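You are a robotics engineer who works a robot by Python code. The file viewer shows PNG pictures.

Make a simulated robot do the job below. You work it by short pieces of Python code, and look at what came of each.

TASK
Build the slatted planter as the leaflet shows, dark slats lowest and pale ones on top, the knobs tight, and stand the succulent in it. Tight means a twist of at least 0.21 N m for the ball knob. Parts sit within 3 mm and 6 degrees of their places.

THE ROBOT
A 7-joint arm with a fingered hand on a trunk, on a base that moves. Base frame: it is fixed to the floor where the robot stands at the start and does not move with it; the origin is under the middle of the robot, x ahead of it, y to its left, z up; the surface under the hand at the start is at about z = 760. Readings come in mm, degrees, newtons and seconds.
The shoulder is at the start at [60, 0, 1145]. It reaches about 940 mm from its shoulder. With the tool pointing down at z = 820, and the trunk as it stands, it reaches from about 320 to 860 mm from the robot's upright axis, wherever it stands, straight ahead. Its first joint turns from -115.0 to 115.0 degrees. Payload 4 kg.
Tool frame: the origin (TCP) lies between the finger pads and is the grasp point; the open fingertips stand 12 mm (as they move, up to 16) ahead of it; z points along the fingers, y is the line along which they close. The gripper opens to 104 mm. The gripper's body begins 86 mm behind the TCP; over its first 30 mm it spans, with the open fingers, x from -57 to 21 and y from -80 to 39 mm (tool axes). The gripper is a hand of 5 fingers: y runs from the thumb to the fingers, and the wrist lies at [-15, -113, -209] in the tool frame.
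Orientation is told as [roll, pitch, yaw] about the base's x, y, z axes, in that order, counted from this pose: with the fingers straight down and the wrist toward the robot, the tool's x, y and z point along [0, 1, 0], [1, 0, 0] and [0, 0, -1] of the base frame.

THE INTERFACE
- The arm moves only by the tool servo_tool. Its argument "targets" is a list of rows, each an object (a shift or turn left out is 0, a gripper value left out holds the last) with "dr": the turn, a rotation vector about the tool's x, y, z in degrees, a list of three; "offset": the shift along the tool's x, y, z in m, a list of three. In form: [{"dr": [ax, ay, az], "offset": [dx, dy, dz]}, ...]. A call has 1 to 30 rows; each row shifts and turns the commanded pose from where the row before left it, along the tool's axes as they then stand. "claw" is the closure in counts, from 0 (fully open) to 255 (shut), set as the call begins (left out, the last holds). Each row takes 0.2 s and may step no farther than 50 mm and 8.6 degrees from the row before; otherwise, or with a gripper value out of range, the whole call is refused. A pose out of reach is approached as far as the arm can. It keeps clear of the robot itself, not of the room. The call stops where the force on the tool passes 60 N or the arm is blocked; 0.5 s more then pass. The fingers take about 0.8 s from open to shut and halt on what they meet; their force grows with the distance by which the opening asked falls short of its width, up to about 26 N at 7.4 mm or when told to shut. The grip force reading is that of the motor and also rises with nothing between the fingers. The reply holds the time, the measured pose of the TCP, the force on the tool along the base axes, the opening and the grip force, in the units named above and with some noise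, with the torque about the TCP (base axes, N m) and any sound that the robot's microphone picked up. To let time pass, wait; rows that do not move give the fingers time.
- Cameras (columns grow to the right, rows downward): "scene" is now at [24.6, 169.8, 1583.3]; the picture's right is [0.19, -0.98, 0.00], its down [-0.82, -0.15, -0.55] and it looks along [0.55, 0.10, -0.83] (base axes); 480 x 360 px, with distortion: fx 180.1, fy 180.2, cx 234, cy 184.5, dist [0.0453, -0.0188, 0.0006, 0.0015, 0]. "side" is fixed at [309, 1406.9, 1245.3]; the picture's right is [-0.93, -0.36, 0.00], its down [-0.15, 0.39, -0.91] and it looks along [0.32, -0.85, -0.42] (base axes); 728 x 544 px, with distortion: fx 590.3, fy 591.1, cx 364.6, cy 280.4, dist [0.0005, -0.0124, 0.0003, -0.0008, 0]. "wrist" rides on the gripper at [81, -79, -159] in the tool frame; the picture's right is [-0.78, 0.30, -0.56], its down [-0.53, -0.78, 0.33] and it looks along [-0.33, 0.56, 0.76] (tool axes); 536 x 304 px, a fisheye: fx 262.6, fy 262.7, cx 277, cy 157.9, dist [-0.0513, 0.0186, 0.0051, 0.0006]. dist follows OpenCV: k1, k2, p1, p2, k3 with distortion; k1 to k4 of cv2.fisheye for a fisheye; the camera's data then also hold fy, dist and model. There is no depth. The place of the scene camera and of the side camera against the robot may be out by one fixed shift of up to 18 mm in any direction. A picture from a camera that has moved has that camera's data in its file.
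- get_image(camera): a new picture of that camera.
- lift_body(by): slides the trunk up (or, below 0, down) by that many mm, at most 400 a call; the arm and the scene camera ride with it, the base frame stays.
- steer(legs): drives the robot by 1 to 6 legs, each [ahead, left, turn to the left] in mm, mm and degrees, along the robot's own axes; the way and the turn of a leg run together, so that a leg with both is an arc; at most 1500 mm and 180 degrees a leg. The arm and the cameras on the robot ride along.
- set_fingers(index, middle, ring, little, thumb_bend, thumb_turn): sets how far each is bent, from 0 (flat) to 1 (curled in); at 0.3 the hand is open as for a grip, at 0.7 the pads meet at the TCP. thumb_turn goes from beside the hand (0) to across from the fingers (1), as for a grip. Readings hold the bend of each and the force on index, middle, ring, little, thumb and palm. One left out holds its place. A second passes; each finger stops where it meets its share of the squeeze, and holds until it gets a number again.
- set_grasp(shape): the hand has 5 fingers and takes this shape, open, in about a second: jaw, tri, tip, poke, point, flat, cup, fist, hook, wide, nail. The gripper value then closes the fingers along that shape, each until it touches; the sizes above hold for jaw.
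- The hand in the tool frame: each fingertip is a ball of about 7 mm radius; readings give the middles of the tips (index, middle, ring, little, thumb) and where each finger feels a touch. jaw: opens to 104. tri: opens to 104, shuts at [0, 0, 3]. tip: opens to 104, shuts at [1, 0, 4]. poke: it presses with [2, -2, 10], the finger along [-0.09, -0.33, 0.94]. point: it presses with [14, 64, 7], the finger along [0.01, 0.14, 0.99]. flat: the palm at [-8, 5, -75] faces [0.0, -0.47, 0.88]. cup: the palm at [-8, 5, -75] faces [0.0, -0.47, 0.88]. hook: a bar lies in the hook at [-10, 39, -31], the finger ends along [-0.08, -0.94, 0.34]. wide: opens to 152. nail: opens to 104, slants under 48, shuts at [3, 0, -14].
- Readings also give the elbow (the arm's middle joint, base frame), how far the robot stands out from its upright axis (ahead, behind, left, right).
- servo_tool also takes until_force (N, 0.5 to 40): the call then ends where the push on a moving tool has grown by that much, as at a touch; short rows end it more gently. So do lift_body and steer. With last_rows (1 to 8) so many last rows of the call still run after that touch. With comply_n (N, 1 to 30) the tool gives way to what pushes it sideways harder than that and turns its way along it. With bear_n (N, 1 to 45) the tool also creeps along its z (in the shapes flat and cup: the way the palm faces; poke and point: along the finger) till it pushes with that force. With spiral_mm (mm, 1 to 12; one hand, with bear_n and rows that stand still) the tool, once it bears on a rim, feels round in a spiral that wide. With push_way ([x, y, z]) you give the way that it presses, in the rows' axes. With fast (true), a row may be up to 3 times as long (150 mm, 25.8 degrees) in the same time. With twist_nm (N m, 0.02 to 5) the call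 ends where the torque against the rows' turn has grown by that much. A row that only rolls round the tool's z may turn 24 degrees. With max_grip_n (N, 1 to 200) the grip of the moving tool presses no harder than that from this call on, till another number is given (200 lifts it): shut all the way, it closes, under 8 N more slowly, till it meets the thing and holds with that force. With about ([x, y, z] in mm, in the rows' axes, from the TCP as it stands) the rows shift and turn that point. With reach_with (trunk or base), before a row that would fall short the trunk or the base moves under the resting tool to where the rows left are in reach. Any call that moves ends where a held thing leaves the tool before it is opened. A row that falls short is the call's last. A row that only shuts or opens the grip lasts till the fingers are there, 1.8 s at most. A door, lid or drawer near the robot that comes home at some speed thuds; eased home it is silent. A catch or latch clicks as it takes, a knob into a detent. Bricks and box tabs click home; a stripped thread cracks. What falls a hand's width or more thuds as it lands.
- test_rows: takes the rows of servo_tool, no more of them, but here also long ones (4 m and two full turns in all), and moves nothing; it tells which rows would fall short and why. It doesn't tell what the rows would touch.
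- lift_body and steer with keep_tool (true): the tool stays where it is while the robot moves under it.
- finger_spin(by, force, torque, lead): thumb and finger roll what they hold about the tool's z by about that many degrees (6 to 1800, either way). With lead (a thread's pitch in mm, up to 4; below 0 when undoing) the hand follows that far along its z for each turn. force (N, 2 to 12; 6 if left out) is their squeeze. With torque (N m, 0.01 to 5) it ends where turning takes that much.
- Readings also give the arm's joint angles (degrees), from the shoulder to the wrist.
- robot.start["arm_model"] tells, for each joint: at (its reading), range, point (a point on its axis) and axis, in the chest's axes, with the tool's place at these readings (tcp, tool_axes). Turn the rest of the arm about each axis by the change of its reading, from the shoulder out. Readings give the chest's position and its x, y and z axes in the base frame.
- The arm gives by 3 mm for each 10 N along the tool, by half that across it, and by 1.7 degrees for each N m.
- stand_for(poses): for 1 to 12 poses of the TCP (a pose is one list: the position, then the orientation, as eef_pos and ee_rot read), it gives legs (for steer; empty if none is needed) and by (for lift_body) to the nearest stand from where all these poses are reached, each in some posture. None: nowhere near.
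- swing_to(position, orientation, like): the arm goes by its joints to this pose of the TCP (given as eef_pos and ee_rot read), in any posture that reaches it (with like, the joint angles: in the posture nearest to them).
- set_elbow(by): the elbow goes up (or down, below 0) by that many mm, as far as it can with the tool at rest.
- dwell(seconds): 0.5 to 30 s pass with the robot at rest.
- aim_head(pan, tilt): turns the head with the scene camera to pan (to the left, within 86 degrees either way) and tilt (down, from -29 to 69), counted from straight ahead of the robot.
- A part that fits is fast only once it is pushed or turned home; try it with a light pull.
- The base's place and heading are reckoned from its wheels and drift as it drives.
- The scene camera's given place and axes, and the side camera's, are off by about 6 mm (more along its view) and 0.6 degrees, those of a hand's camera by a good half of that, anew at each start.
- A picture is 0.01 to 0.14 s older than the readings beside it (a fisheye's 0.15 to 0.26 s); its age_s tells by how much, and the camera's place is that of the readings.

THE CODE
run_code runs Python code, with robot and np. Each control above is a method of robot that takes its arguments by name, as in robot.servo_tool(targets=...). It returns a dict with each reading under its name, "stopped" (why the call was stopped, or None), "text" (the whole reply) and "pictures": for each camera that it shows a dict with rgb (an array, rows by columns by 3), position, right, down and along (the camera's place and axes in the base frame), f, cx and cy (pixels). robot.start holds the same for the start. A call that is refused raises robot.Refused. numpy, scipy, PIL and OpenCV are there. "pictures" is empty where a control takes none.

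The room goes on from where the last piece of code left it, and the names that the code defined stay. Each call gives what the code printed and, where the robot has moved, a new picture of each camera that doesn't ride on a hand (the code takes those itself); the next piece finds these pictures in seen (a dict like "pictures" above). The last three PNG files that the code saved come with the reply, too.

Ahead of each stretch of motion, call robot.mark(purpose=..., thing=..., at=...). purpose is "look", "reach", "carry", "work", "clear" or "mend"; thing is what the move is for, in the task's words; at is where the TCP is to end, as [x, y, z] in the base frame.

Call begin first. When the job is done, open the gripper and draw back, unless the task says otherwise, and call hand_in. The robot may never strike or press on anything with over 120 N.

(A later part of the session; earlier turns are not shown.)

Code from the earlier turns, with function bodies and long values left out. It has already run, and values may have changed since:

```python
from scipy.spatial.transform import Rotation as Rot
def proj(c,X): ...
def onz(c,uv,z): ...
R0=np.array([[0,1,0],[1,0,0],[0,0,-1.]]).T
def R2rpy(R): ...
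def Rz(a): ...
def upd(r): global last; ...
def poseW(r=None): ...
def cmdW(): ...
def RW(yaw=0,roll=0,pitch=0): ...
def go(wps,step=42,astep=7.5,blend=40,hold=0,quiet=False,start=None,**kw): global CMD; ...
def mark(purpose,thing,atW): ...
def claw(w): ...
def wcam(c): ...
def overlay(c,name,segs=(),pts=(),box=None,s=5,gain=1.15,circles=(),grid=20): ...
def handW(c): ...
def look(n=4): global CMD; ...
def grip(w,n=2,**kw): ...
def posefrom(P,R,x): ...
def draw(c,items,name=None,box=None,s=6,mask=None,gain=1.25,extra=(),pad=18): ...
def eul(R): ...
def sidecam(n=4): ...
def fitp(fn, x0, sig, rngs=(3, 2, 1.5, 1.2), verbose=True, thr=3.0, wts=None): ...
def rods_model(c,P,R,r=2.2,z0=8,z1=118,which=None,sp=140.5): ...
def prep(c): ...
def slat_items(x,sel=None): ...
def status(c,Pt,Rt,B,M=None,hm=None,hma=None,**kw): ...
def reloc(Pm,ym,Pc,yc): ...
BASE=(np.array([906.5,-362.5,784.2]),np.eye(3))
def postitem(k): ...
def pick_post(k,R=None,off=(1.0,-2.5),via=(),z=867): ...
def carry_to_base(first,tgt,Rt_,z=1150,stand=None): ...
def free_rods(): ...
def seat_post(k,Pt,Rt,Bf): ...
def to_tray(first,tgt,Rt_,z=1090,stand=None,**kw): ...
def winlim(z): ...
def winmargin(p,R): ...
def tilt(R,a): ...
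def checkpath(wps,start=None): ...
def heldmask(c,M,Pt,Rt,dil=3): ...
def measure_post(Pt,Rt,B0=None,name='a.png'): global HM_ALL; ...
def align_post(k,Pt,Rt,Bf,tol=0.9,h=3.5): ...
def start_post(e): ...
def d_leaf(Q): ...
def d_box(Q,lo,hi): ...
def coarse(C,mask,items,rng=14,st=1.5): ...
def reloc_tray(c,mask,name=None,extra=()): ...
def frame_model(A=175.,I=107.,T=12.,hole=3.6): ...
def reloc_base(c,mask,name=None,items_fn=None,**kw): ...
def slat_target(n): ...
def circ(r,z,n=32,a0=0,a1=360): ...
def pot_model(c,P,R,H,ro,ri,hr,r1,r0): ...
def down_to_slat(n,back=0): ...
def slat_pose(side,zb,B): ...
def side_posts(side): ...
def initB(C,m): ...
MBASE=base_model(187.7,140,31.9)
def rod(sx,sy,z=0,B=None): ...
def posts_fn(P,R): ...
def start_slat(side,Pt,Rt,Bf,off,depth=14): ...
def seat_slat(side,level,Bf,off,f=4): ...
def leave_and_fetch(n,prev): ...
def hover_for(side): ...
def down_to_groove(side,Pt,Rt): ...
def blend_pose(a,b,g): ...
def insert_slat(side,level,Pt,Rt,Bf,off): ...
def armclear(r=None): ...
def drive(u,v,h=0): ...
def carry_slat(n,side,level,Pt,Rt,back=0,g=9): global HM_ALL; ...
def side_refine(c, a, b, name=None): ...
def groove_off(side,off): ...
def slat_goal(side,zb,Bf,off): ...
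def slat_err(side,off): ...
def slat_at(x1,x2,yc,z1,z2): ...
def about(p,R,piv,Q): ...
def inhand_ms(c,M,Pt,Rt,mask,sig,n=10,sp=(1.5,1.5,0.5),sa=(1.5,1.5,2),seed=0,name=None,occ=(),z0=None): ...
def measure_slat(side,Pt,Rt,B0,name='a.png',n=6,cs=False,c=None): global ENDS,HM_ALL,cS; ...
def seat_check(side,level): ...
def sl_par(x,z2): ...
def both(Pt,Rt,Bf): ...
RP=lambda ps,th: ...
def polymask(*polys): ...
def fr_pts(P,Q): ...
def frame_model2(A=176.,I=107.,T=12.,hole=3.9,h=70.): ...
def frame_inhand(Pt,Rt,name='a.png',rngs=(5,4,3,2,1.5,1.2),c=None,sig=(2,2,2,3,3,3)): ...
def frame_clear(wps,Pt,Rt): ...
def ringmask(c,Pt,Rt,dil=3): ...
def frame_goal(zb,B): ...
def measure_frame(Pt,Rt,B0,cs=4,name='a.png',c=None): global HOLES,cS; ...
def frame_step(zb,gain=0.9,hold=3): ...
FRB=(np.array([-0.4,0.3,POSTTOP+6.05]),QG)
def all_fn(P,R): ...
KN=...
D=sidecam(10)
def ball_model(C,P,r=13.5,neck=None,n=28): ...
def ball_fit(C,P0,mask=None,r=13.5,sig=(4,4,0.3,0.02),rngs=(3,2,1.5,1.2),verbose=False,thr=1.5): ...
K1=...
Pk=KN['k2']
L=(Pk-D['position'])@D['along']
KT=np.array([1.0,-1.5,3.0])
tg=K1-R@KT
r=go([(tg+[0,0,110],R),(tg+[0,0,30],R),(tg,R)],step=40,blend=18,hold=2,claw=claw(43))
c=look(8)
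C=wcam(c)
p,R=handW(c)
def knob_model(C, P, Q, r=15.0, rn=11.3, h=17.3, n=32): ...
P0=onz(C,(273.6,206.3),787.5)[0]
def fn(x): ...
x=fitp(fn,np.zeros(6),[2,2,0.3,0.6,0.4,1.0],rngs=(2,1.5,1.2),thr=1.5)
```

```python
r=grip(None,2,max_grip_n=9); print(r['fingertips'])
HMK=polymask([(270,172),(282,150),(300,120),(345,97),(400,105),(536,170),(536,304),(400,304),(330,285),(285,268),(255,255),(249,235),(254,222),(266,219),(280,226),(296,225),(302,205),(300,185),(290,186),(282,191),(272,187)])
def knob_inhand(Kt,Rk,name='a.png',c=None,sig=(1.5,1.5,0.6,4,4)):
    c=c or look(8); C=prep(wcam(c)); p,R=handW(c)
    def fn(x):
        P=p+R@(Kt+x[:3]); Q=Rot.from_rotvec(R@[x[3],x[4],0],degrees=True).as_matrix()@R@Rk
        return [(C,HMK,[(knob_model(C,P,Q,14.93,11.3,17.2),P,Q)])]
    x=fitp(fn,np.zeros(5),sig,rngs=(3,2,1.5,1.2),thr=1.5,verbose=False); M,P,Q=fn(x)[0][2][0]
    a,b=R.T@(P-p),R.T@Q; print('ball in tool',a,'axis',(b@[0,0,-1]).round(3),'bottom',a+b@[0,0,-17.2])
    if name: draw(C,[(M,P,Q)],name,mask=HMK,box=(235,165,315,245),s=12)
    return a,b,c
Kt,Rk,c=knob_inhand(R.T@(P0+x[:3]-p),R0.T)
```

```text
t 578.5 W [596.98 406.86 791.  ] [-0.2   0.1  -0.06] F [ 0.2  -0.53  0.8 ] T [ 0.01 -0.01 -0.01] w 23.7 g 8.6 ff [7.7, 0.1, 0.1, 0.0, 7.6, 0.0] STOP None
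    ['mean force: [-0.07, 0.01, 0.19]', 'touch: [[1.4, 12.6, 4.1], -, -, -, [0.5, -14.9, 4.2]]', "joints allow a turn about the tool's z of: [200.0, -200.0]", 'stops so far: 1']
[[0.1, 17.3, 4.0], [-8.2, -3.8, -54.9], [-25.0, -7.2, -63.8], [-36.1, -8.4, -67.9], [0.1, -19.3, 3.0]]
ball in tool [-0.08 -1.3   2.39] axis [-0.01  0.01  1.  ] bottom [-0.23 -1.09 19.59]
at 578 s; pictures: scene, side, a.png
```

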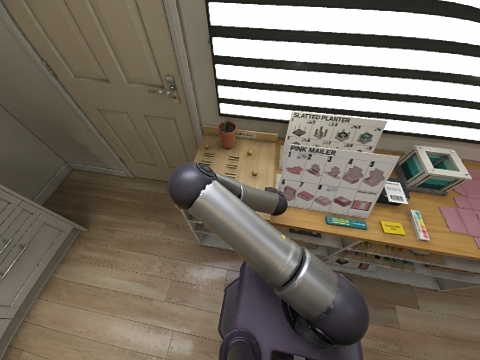

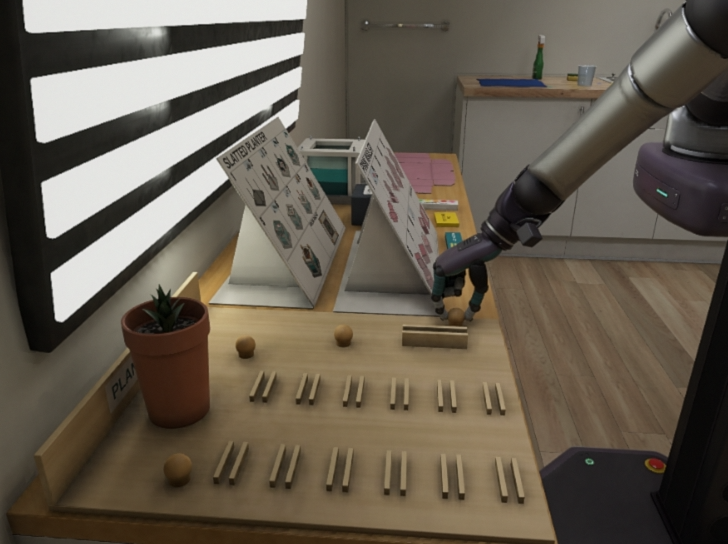

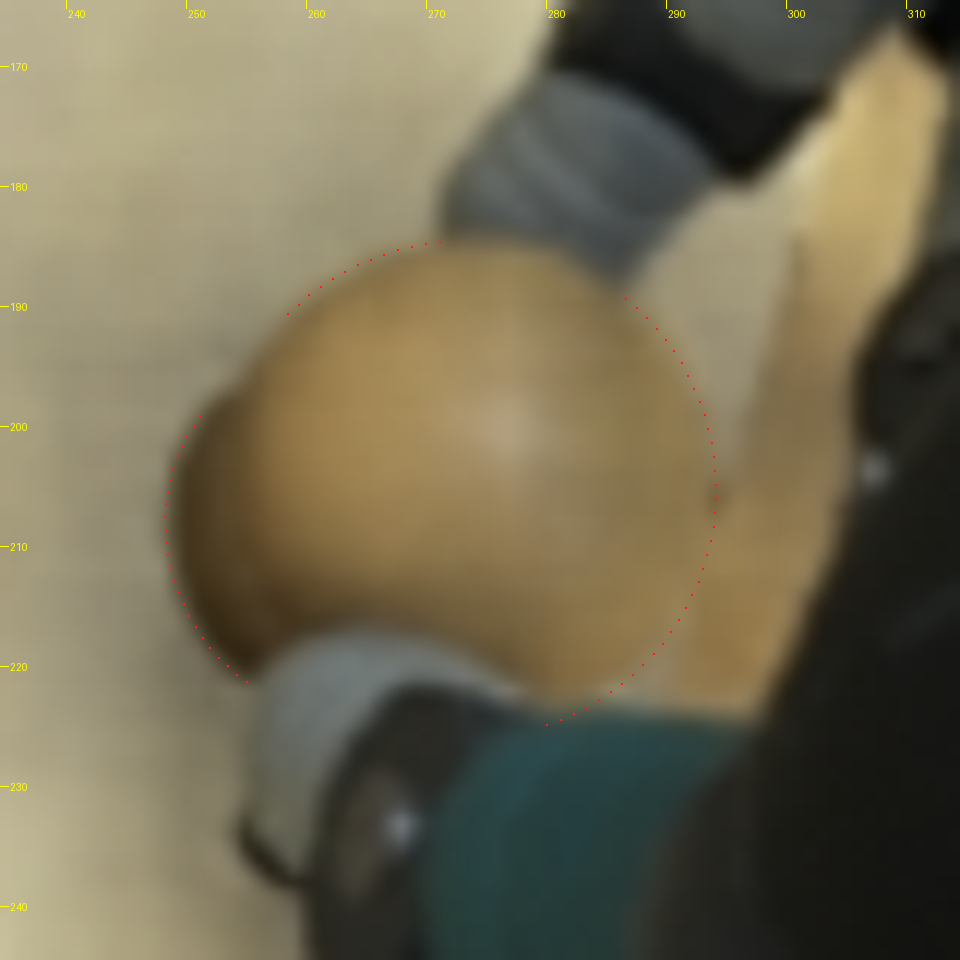

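```python
RODTOP=132
def knob_goal(s,zb,B): return rod(s[0],s[1],zb,B)
def hand_knob(bottom,R,Kt,Rk): return bottom-R@(Kt+Rk@[0,0,-17.2])
HM_K=HMK|polymask([(245,182),(298,182),(298,230),(245,230)])
def carry_knob(s,first,hv,stand,yaw=0):
    global Kt,Rk
    mark('carry','ball knob',hand_knob(knob_goal(s,RODTOP,BASE),RW(yaw),Kt,Rk))
    r=carry_to_base(first,hv,RW(yaw),z=1085,stand=stand); assert not r['stopped']; armclear()
    Kt,Rk,c=knob_inhand(Kt,Rk,'b.png')
    C=prep(wcam(c)); d=coarse(C,HM_K,[(MBASE,*BASE)]+all_fn(*BASE),rng=18); print('coarse',d)
    Bf=fit_top(C,HM_K,(BASE[0]+np.r_[d,0],BASE[1]),sig=(6,6,1.5,0.05,0.05,1),rngs=(3,2,1.5,1.2))
    draw(C,[(MBASE,*Bf)]+all_fn(*Bf),'c.png',mask=HM_K,pad=20)
    reloc(Bf[0],eul(Bf[1])[2],BASE[0],0)
def fit_top(C,mask,B0,sig=(4,4,1.5,0.25,0.25,1),rngs=(2,1.5,1.2),free=0.25,verbose=True):
    def fn(x):
        P,R=posefrom(B0[0],B0[1],x[:6]); b=0.3+x[6]
        return [(C,mask,[(MBASE,P,R)]+posts_fn(P,R)+[(frame_model2(175.2+2*b,108.4-2*b,12.1,3.85-b,70.),P+R@(FRB[0]+[x[7],x[8],0]),R@FRB[1])])]
    x=fitp(fn,np.zeros(9),list(sig)+[0.3,free,free],rngs=rngs,verbose=False)
    if verbose: print('  top fit',x)
    return posefrom(B0[0],B0[1],x[:6])
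s=(-1,1); p,R=cmdW()
carry_knob(s,[(p+[0,0,40],R),(p+[8,-5,210],R),([680,290,1090],RW(0))],[850,-330],(225,-150))
```

```text
t 583.0 W [ 775.13  117.29 1084.6 ] [ 0.2  -0.1   0.14] F [ 0.36  0.06 -0.3 ] T [-0.04  0.02  0.  ] w 23.6 g 8.9 ff [7.3, 0.1, 0.0, 0.0, 7.4, 0.0] STOP None
    ['touch: [[1.2, 13.2, 4.9], -, -, -, [-0.1, -15.4, 4.0]]', "joints allow a turn about the tool's z of: [150.0, -100.0]", 'stops so far: 1']
leg [  78.5 -448.6    0.2] rob [ 225.02 -145.37    0.44]
t 586.1 W [ 851.74 -324.07 1083.6 ] [ 0.2  -0.1   0.64] F [ 0.23 -0.21  0.7 ] T [-0.03 -0.01  0.01] w 23.6 g 9.1 ff [7.3, 0.0, 0.0, 0.0, 7.4, 0.1] STOP None
    ['touch: [[1.4, 13.0, 5.2], -, -, -, [0.6, -15.3, 3.8]]', 'stops so far: 1']
  elbow [ 423.27 -274.98 1439.5 ] forearm axis to leaflets 387 396 joints [43.0, 32.8, 28.0, 85.5, -0.7, 30.1, -23.4]
ball in tool [ 0.83 -1.63  2.57] axis [0.02 0.   1.  ] bottom [ 1.14 -1.59 19.77]
coarse [0.  4.5]
  top fit [-0.5   0.75  0.28  0.01 -0.04  0.33  0.11 -0.06 -0.24]
  reloc shift [ 0.5  -5.25] turn -0.33 rob [ 226.73 -146.98    0.11]
at 587 s; pictures: scene, side, b.png, c.png
```

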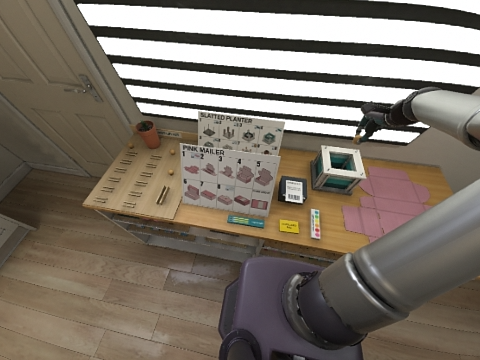

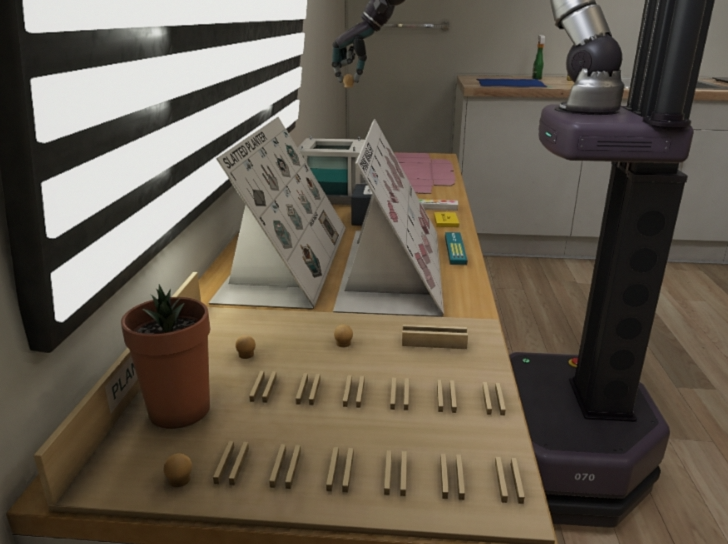

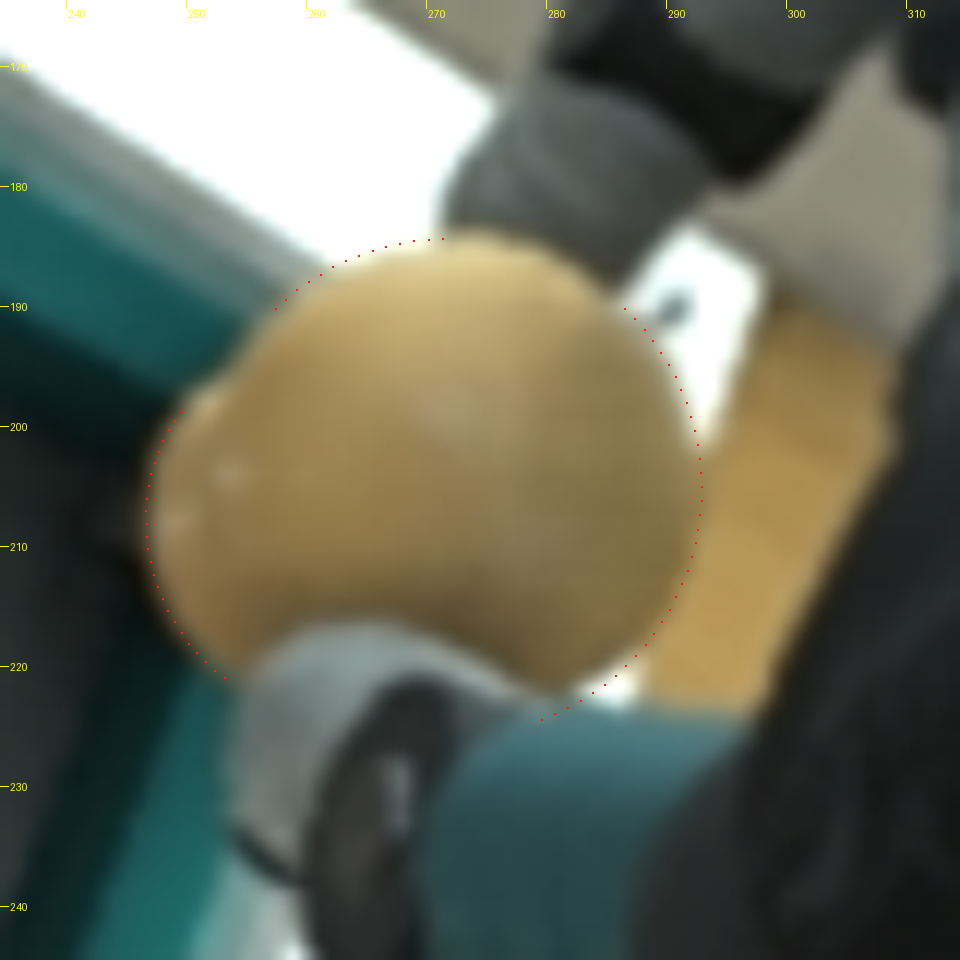

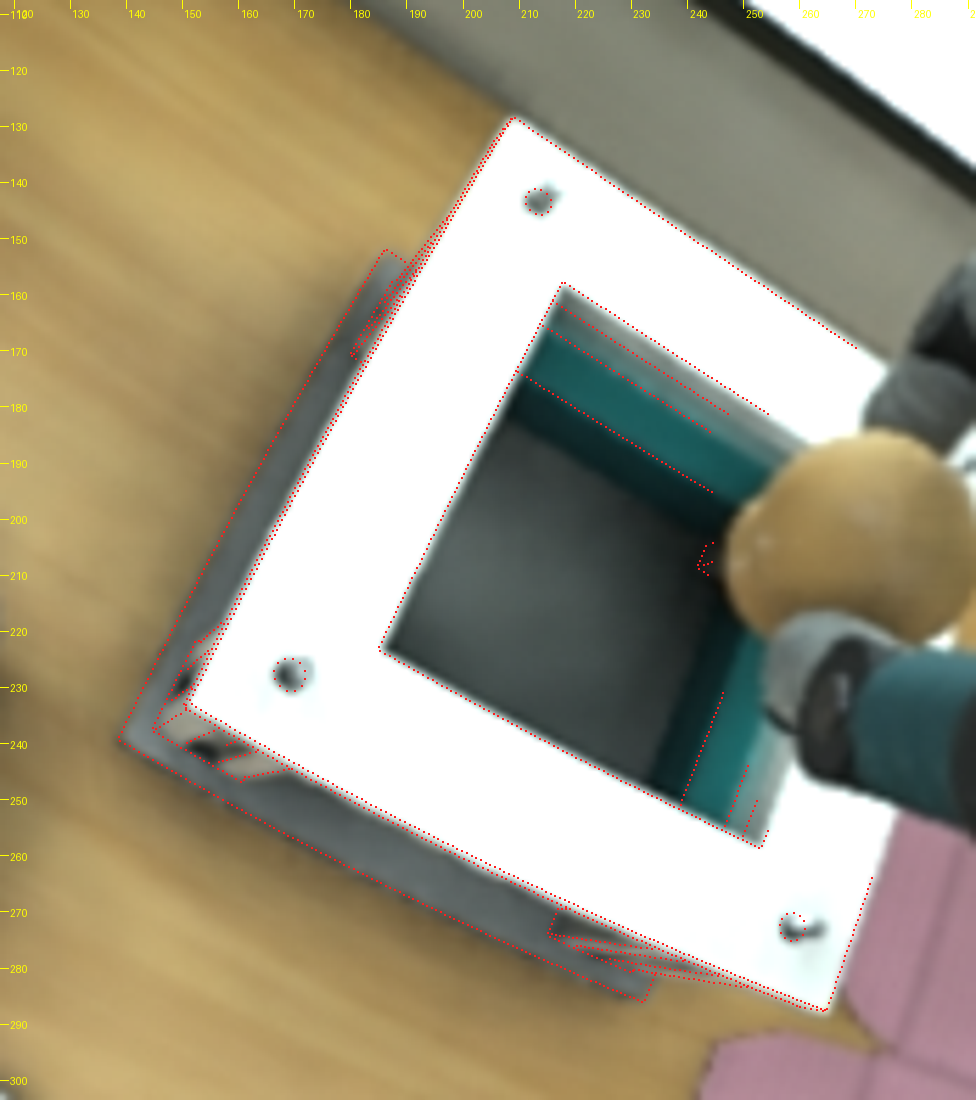

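```python
def measure_knob(s,B0,name='a.png',cs=4):
    global Kt,Rk,KE,cS
    c=cS=look(10); C=prep(wcam(c)); p,R=handW(c)
    Kt,Rk,_=knob_inhand(Kt,Rk,None,c=c,sig=(1.5,1.5,0.25,3,3))
    d=coarse(C,HM_K,[(MBASE,*B0)]+all_fn(*B0),rng=cs,st=1)
    Bf=fit_top(C,HM_K,(B0[0]+np.r_[d,0],Rz(eul(B0[1])[2])))
    bot=p+R@(Kt+Rk@[0,0,-17.2]); KE=Bf[1].T@(bot-rod(s[0],s[1],RODTOP,Bf)); ax=Bf[1].T@R@Rk@[0,0,1]
    print('knob bottom vs rod tip',KE,'axis tilt deg',np.degrees(ax[:2]),'base',Bf[0],eul(Bf[1]))
    P,Q=p+R@Kt,R@Rk
    if name: draw(C,[(knob_model(C,P,Q,14.93,11.3,17.2),P,Q),(MBASE,*Bf),(rods_model(C,*Bf,2.6,z0=121,z1=RODTOP,sp=140),*Bf)]+all_fn(*Bf),name,mask=HMK,box=(190,120,370,304),s=7)
    return Bf
def knob_down(s,yaw=0,d=8):
    R=RW(yaw); t=hand_knob(knob_goal(s,RODTOP+d,BASE),R,Kt,Rk); p,_=cmdW(); mid=t+[0,0,65]; mid[:2]=0.8*mid[:2]+0.2*p[:2]
    wps=[(mid,R),(t+[0,0,22],R),(t,R)]; assert checkpath(wps)>10
    r=go(wps,step=32,blend=14,hold=3); assert not r['stopped']
    return measure_knob(s,BASE)
Bf=knob_down(s)
D=sidecam(10); p,R=handW(cS); P,Q=p+R@Kt,R@Rk; draw(D,[(knob_model(D,P,Q,14.93,11.3,17.2),P,Q)]+all_fn(*Bf),'b.png',box=(325,115,385,165),s=16)
```

```text
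t 588.5 W [ 835.74 -294.33  943.7 ] [ 0.1   0.   -0.09] F [-0.5   0.12  0.1 ] T [0.01 0.04 0.  ] w 23.6 g 9.4 ff [7.2, 0.0, 0.1, 0.0, 7.3, 0.0] STOP None
    ['mean force: [0.06, -0.11, -0.33]', 'touch: [[1.0, 12.5, 4.3], -, -, -, [-0.1, -14.4, 4.4]]', "joints allow a turn about the tool's z of: [190.0, -160.0]", 'stops so far: 1']
ball in tool [ 0.5  -1.35  2.59] axis [ 0.01 -0.    1.  ] bottom [ 0.75 -1.42 19.78]
  top fit [ 0.62 -0.11 -0.67 -0.18 -0.05 -0.08 -0.09  0.06 -0.01]
knob bottom vs rod tip [ 0.32 -1.06  8.21] axis tilt deg [ 0.29 -1.02] base [ 905.12 -362.61  783.53] [-0.18 -0.05 -0.08]
at 589 s; pictures: scene, side, a.png, b.png
```

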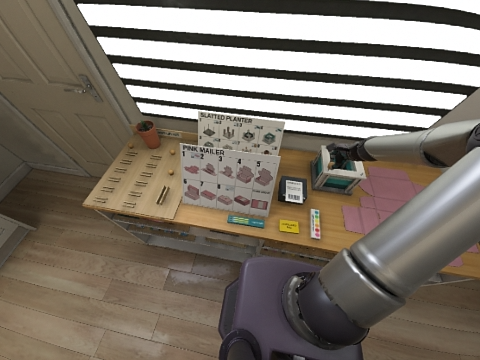

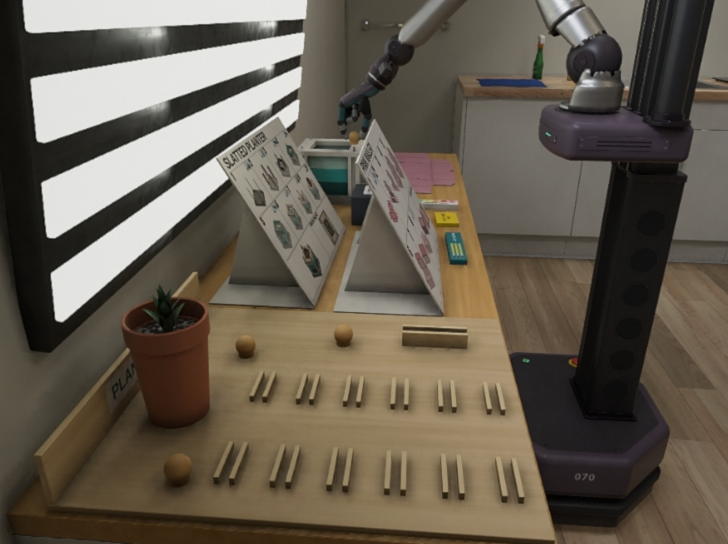

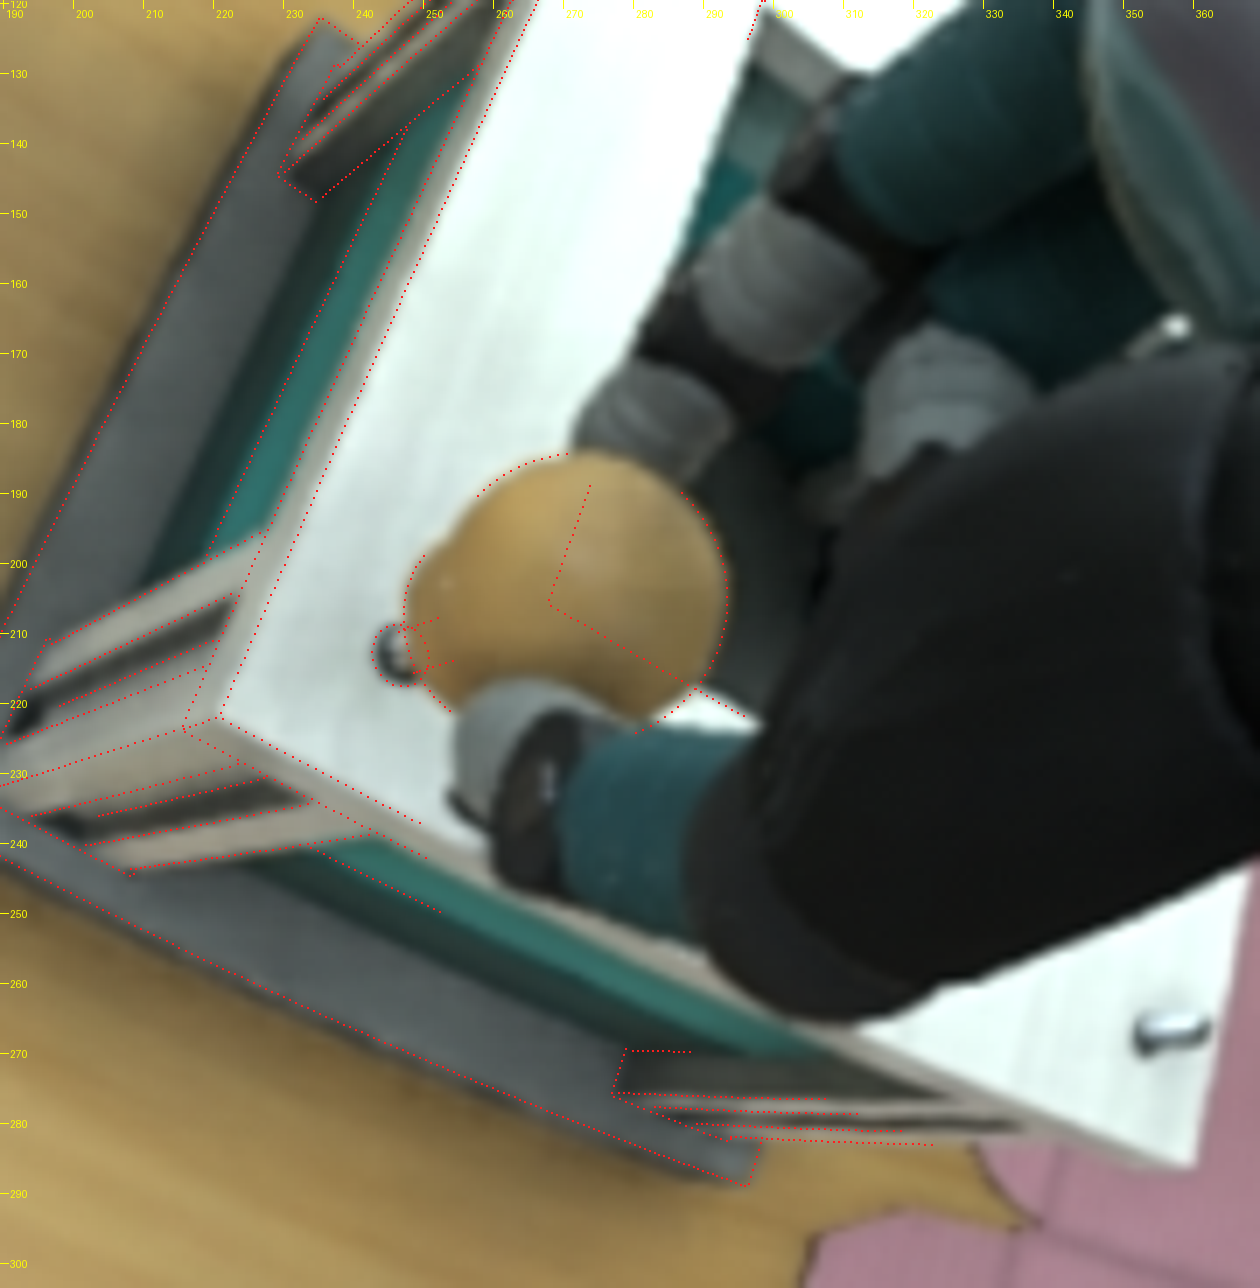

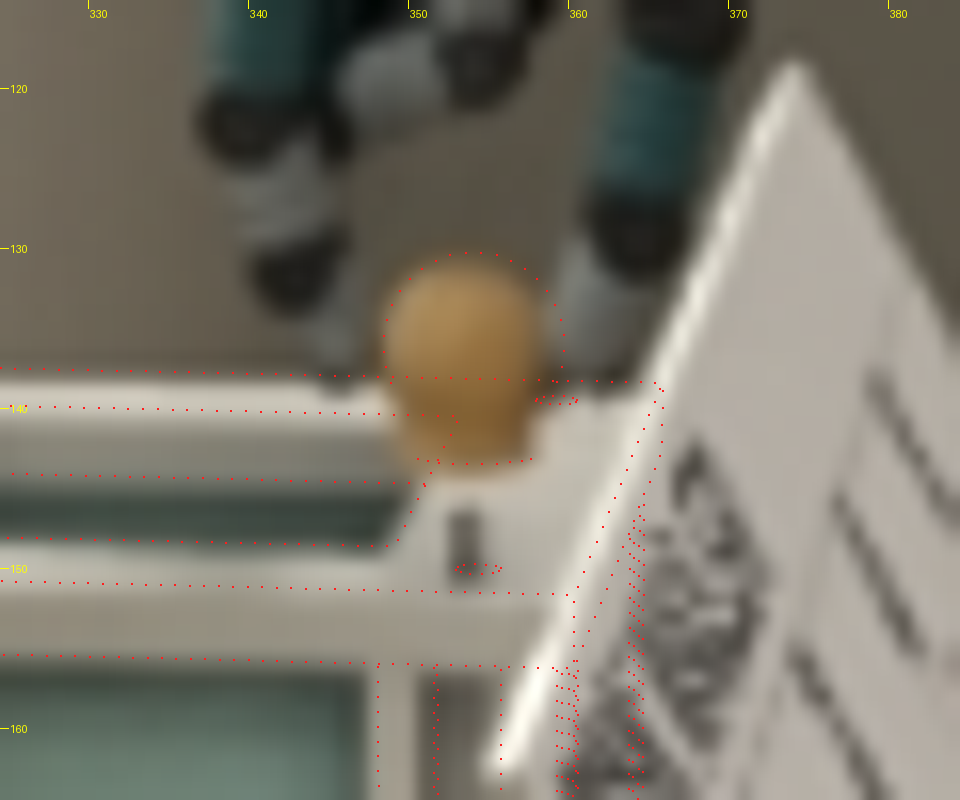

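```python
p,R=cmdW(); d=np.array([-KE[0]*0.8,-KE[1]*0.8,0])
r=go([(p+d+[0,0,-5],R),(p+d+[0,0,-18],R)],step=1.6,blend=0.1,until_force=2.0,hold=2)
Bf=measure_knob(s,Bf,cs=2)
D=sidecam(10); overlay(D,'b.png',box=(325,115,385,165),s=16)
```

```text
t 591.5 W [ 836.92 -293.44  930.2 ] [ 0.1   0.   -0.09] F [ 0.7   0.56 -0.8 ] T [ 0.01 -0.   -0.02] w 23.1 g 9.2 ff [7.6, 0.1, 0.1, 0.0, 6.9, 0.0] STOP stopped in row 12: the force on the tool changed by as much as was asked; the commanded pose now lies on the row's line, as far along as the tool got
    ['touch: [[0.9, 12.8, 5.4], -, -, -, [-0.2, -14.7, 4.3]]', "joints allow a turn about the tool's z of: [190.0, -170.0]", 'stops so far: 1', "stopped in row 12: the force on the tool changed by as much as was asked; the commanded pose now lies on the row's line, as far along as the tool got"]
ball in tool [ 0.18 -1.33  2.61] axis [0. 0. 1.] bottom [ 0.24 -1.25 19.81]
  top fit [-1.09  0.95  2.16 -0.1  -0.12  0.03 -0.03  0.05 -0.04]
knob bottom vs rod tip [ 0.38 -0.33 -6.54] axis tilt deg [-0.12 -0.39] base [ 906.03 -362.66  785.69] [-0.1  -0.12 -0.04]
at 591 s; pictures: scene, side, a.png, b.png
```

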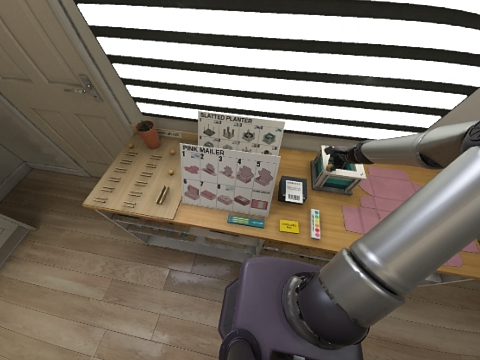

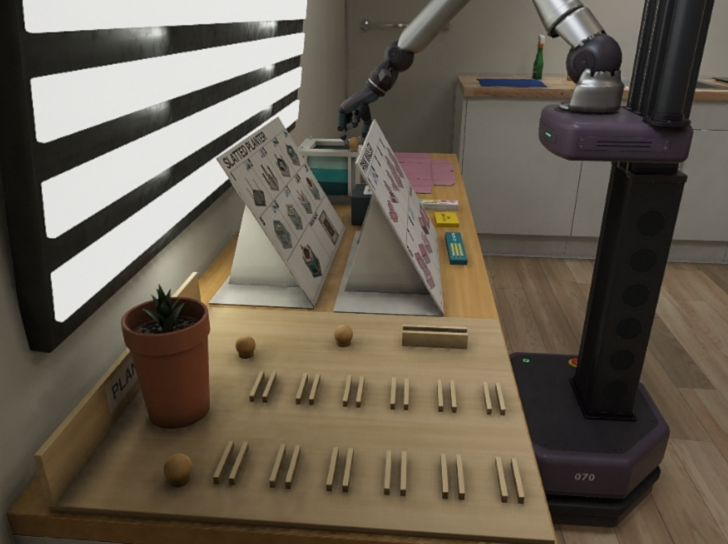

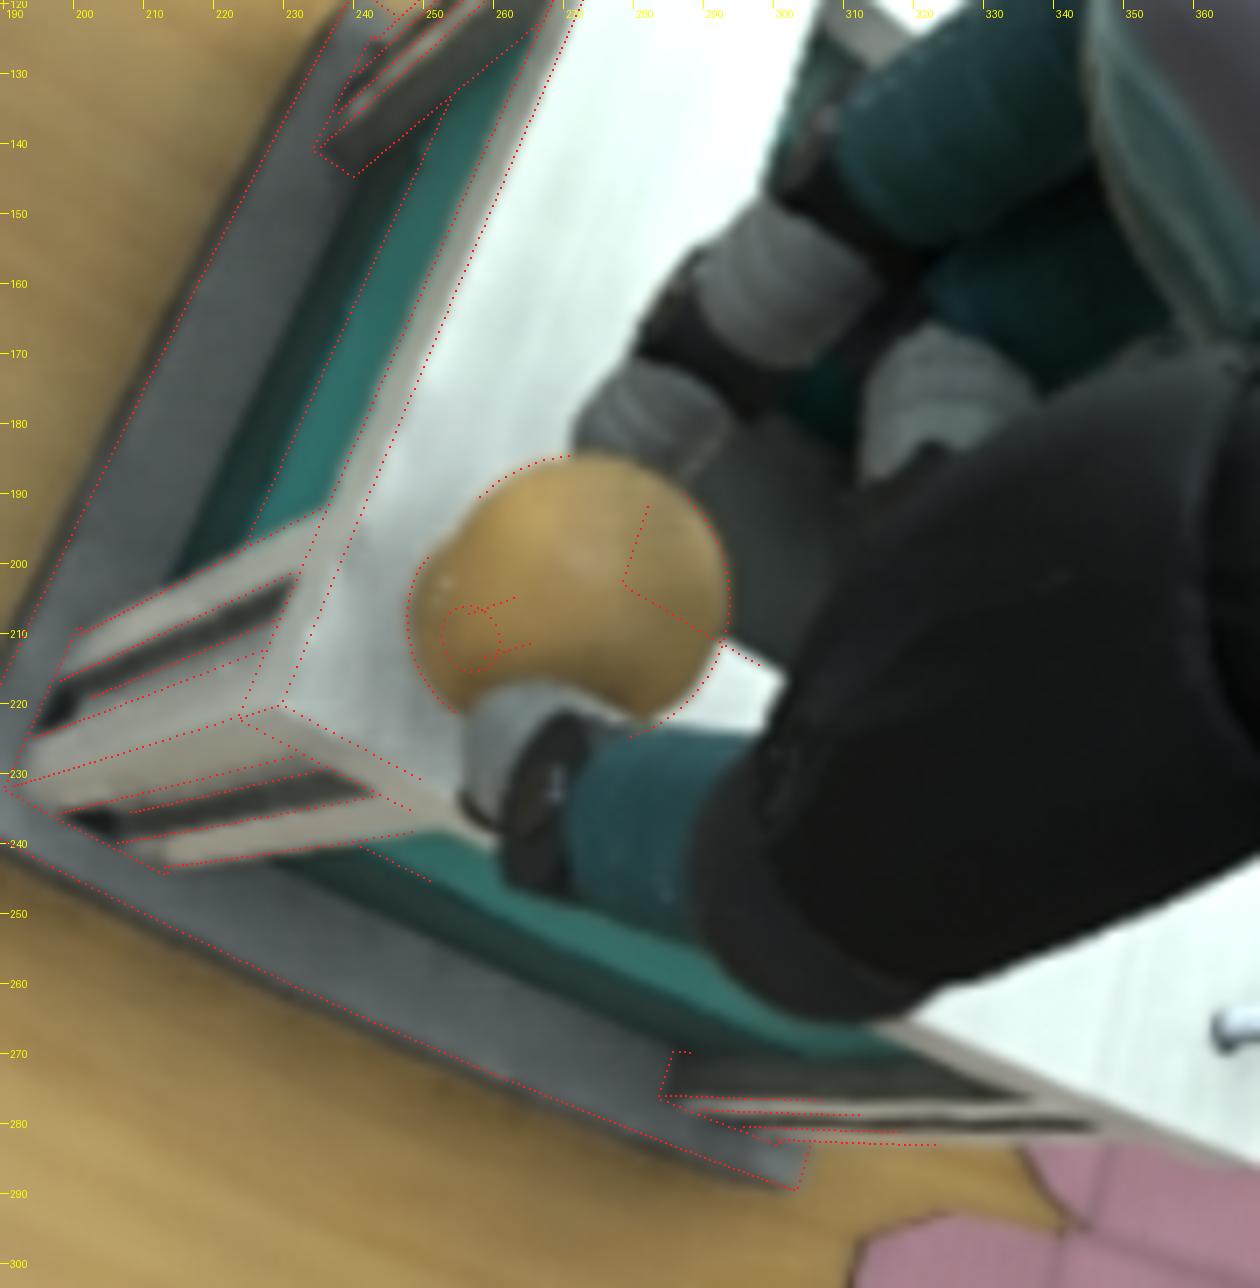

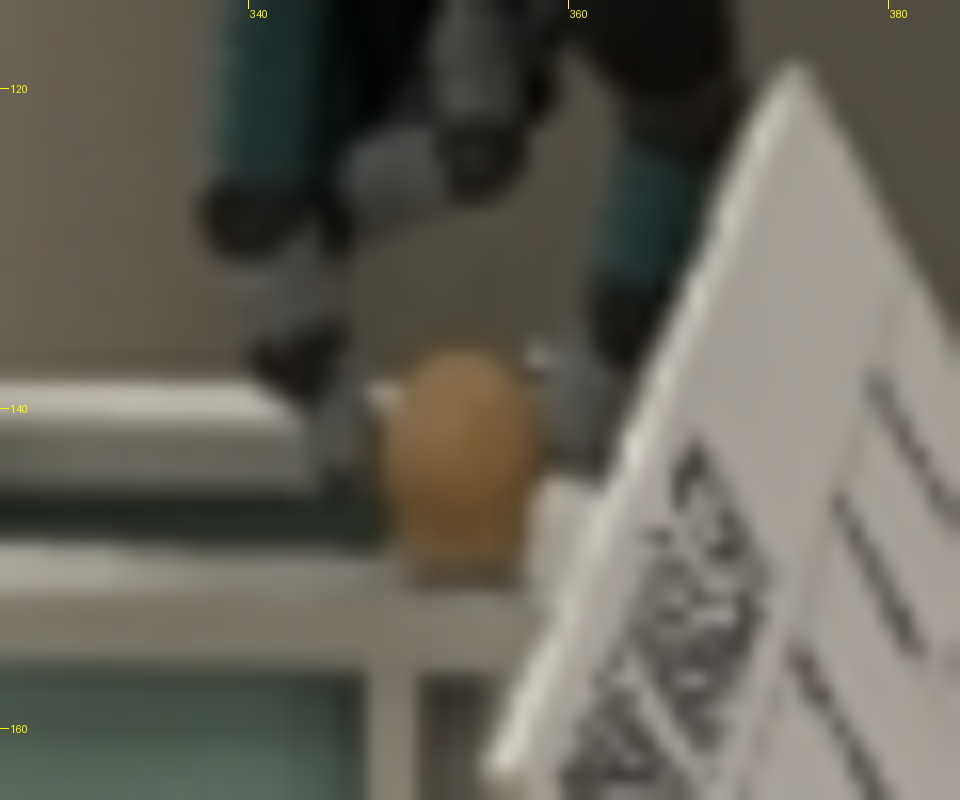

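```python
p,R=poseW(); mark('work','ball knob',p+[0,0,-4]); KE0=KE.copy()
r=upd(robot.finger_spin(by=360,force=6,torque=0.28,lead=1.5)); CMD=None; print(r['text'])
Bf=measure_knob(s,Bf,cs=2)
D=sidecam(10); overlay(D,'b.png',box=(325,115,385,165),s=16)
```

```text
time_s: 612.0
eef_pos: [904.3, 73.3, 928.7]
ee_rot: [0.1, 0.0, 24.5]
wrist_force: [0.0, -0.2, -0.3]
ft_torque: [0.0, 0.0, 0.03]
width: 29.4
grasp_force: 0.1
shape: tip
bend: [0.6, 0.96, 0.97, 0.99, 0.6, 1.0]
finger forces: [0.1, 0.1, 0.0, 0.1, 0.1, 0.1]
fingertips: [[7.0, 19.2, 4.2], [-8.0, -2.4, -50.6], [-25.7, -5.2, -58.9], [-37.3, -7.5, -64.9], [-7.5, -21.8, 2.9]]
joint angles: [36.4, 44.1, 22.0, 97.4, -3.8, 6.2, -21.3]
elbow: [584.1, -73.9, 1392.5]
trunk travel left (down, up): [-724.0, 266.0]
robot x, y, heading: [290.3, -48.9, 24.7]
stands out: [656.0, 276.0, 276.0, 276.0]
chest position: [292.2, -49.3, 1143.9]
chest axes: [[0.9095, 0.4156, -0.0016], [-0.4156, 0.9095, 0.0001], [0.0015, 0.0005, 1.0]]
head pan, tilt: [10.7, 56.2]
stops so far: 1
fingers rolled: 364.0
strokes: 10
ball in tool [-0.79 -0.8   2.62] axis [-0.01 -0.01  1.  ] bottom [-1.05 -0.95 19.81]
  top fit [-0.01  0.08 -0.4  -0.14 -0.13 -0.01 -0.04  0.04  0.04]
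knob bottom vs rod tip [ 0.31 -0.5  -7.96] axis tilt deg [0.6  0.68] base [ 904.02 -362.58  785.29] [-0.14 -0.13 -0.06]
at 612 s; pictures: scene, side, a.png, b.png
```

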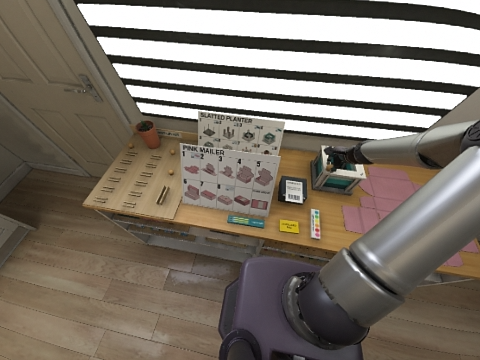

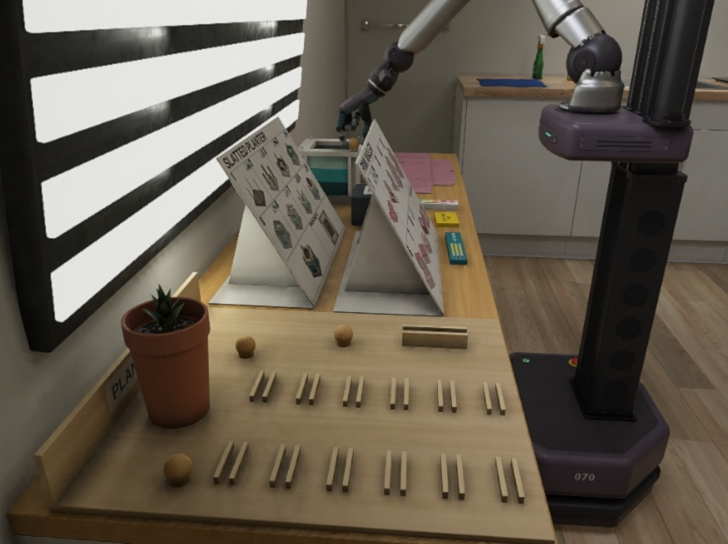

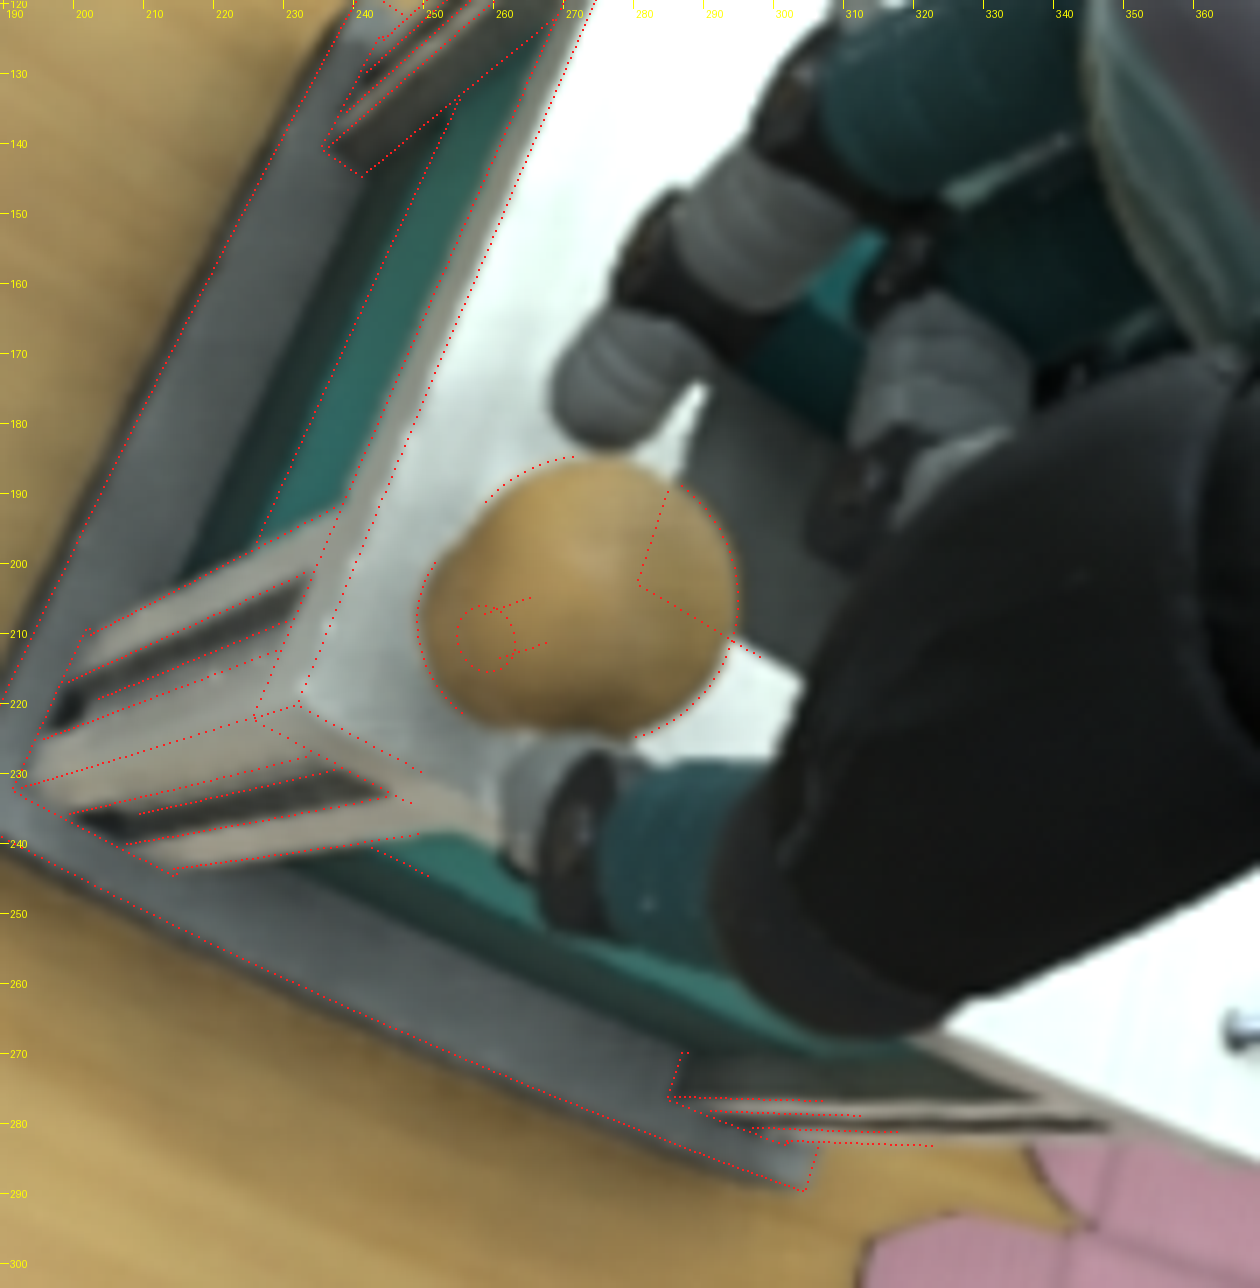

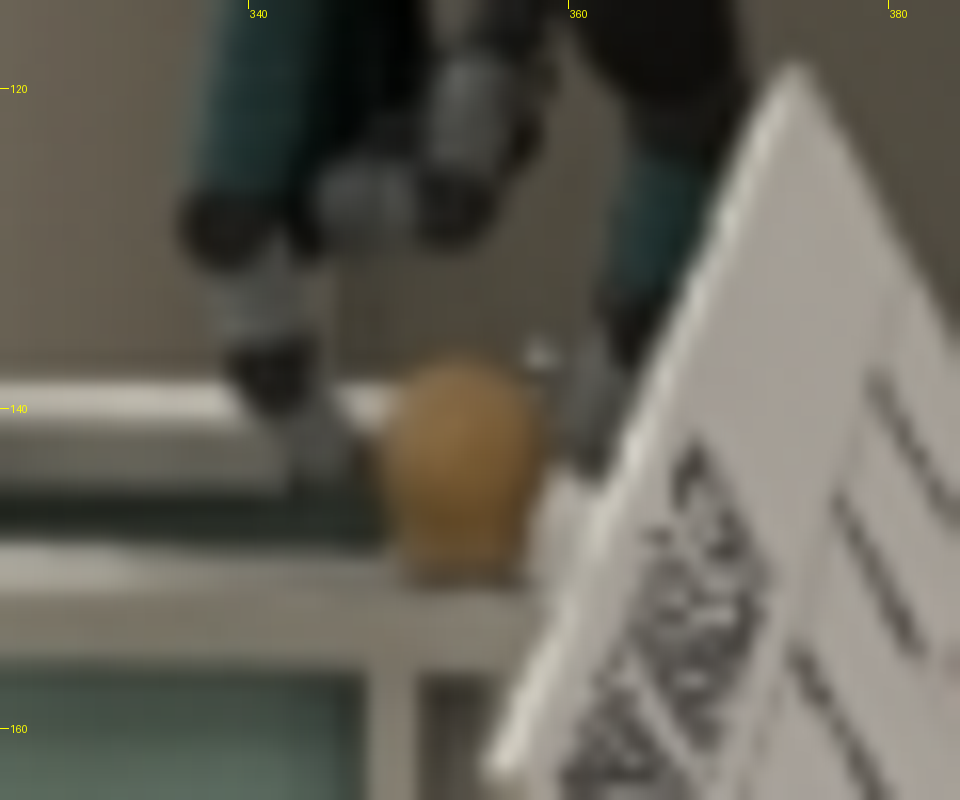

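```python
def spin(by,torque=0.28,force=6):
    global CMD
    r=upd(robot.finger_spin(by=by,force=force,torque=torque,lead=1.5)); CMD=None
    keep=[l for l in r['text'].split('\n') if not l.startswith(('bend','elbow','trunk','robot x','stands','chest','head','shape','joint'))]; print(' | '.join(keep)); print('STOP',r['stopped'],poseW(r)[0],R2rpy(poseW(r)[1])); return r
r=spin(1000)
Bf=measure_knob(s,Bf,cs=2)
D=sidecam(10); overlay(D,'b.png',box=(325,115,385,165),s=16)
```

```text
time_s: 665.9 | eef_pos: [905.4, 72.6, 925.1] | ee_rot: [0.1, 0.0, 24.5] | wrist_force: [0.0, 0.1, -0.3] | mean force: [-1.12, -0.99, 0.46] | ft_torque: [-0.03, 0.05, 0.0] | width: 28.9 | grasp_force: 0.1 | finger forces: [0.1, 0.0, 0.0, 0.1, 0.1, 0.1] | fingertips: [[6.5, 20.8, 4.0], [-8.6, -2.9, -51.3], [-24.9, -6.1, -58.9], [-35.9, -6.6, -65.3], [-7.8, -23.6, 3.1]] | stops so far: 1 | fingers rolled: 999.0 | strokes: 26
STOP None [ 836.62 -292.42  925.1 ] [ 0.1   0.   -0.09]
ball in tool [-1.16 -0.08  2.62] axis [-0.   -0.02  1.  ] bottom [-1.16 -0.49 19.81]
  top fit [ 0.44 -0.42 -0.28 -0.14 -0.03  0.04 -0.08  0.05  0.05]
knob bottom vs rod tip [  0.61  -0.99 -11.98] axis tilt deg [ 1.4  -0.16] base [ 905.46 -362.    785.01] [-0.14 -0.03 -0.02]
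at 666 s; pictures: scene, side, a.png, b.png
```

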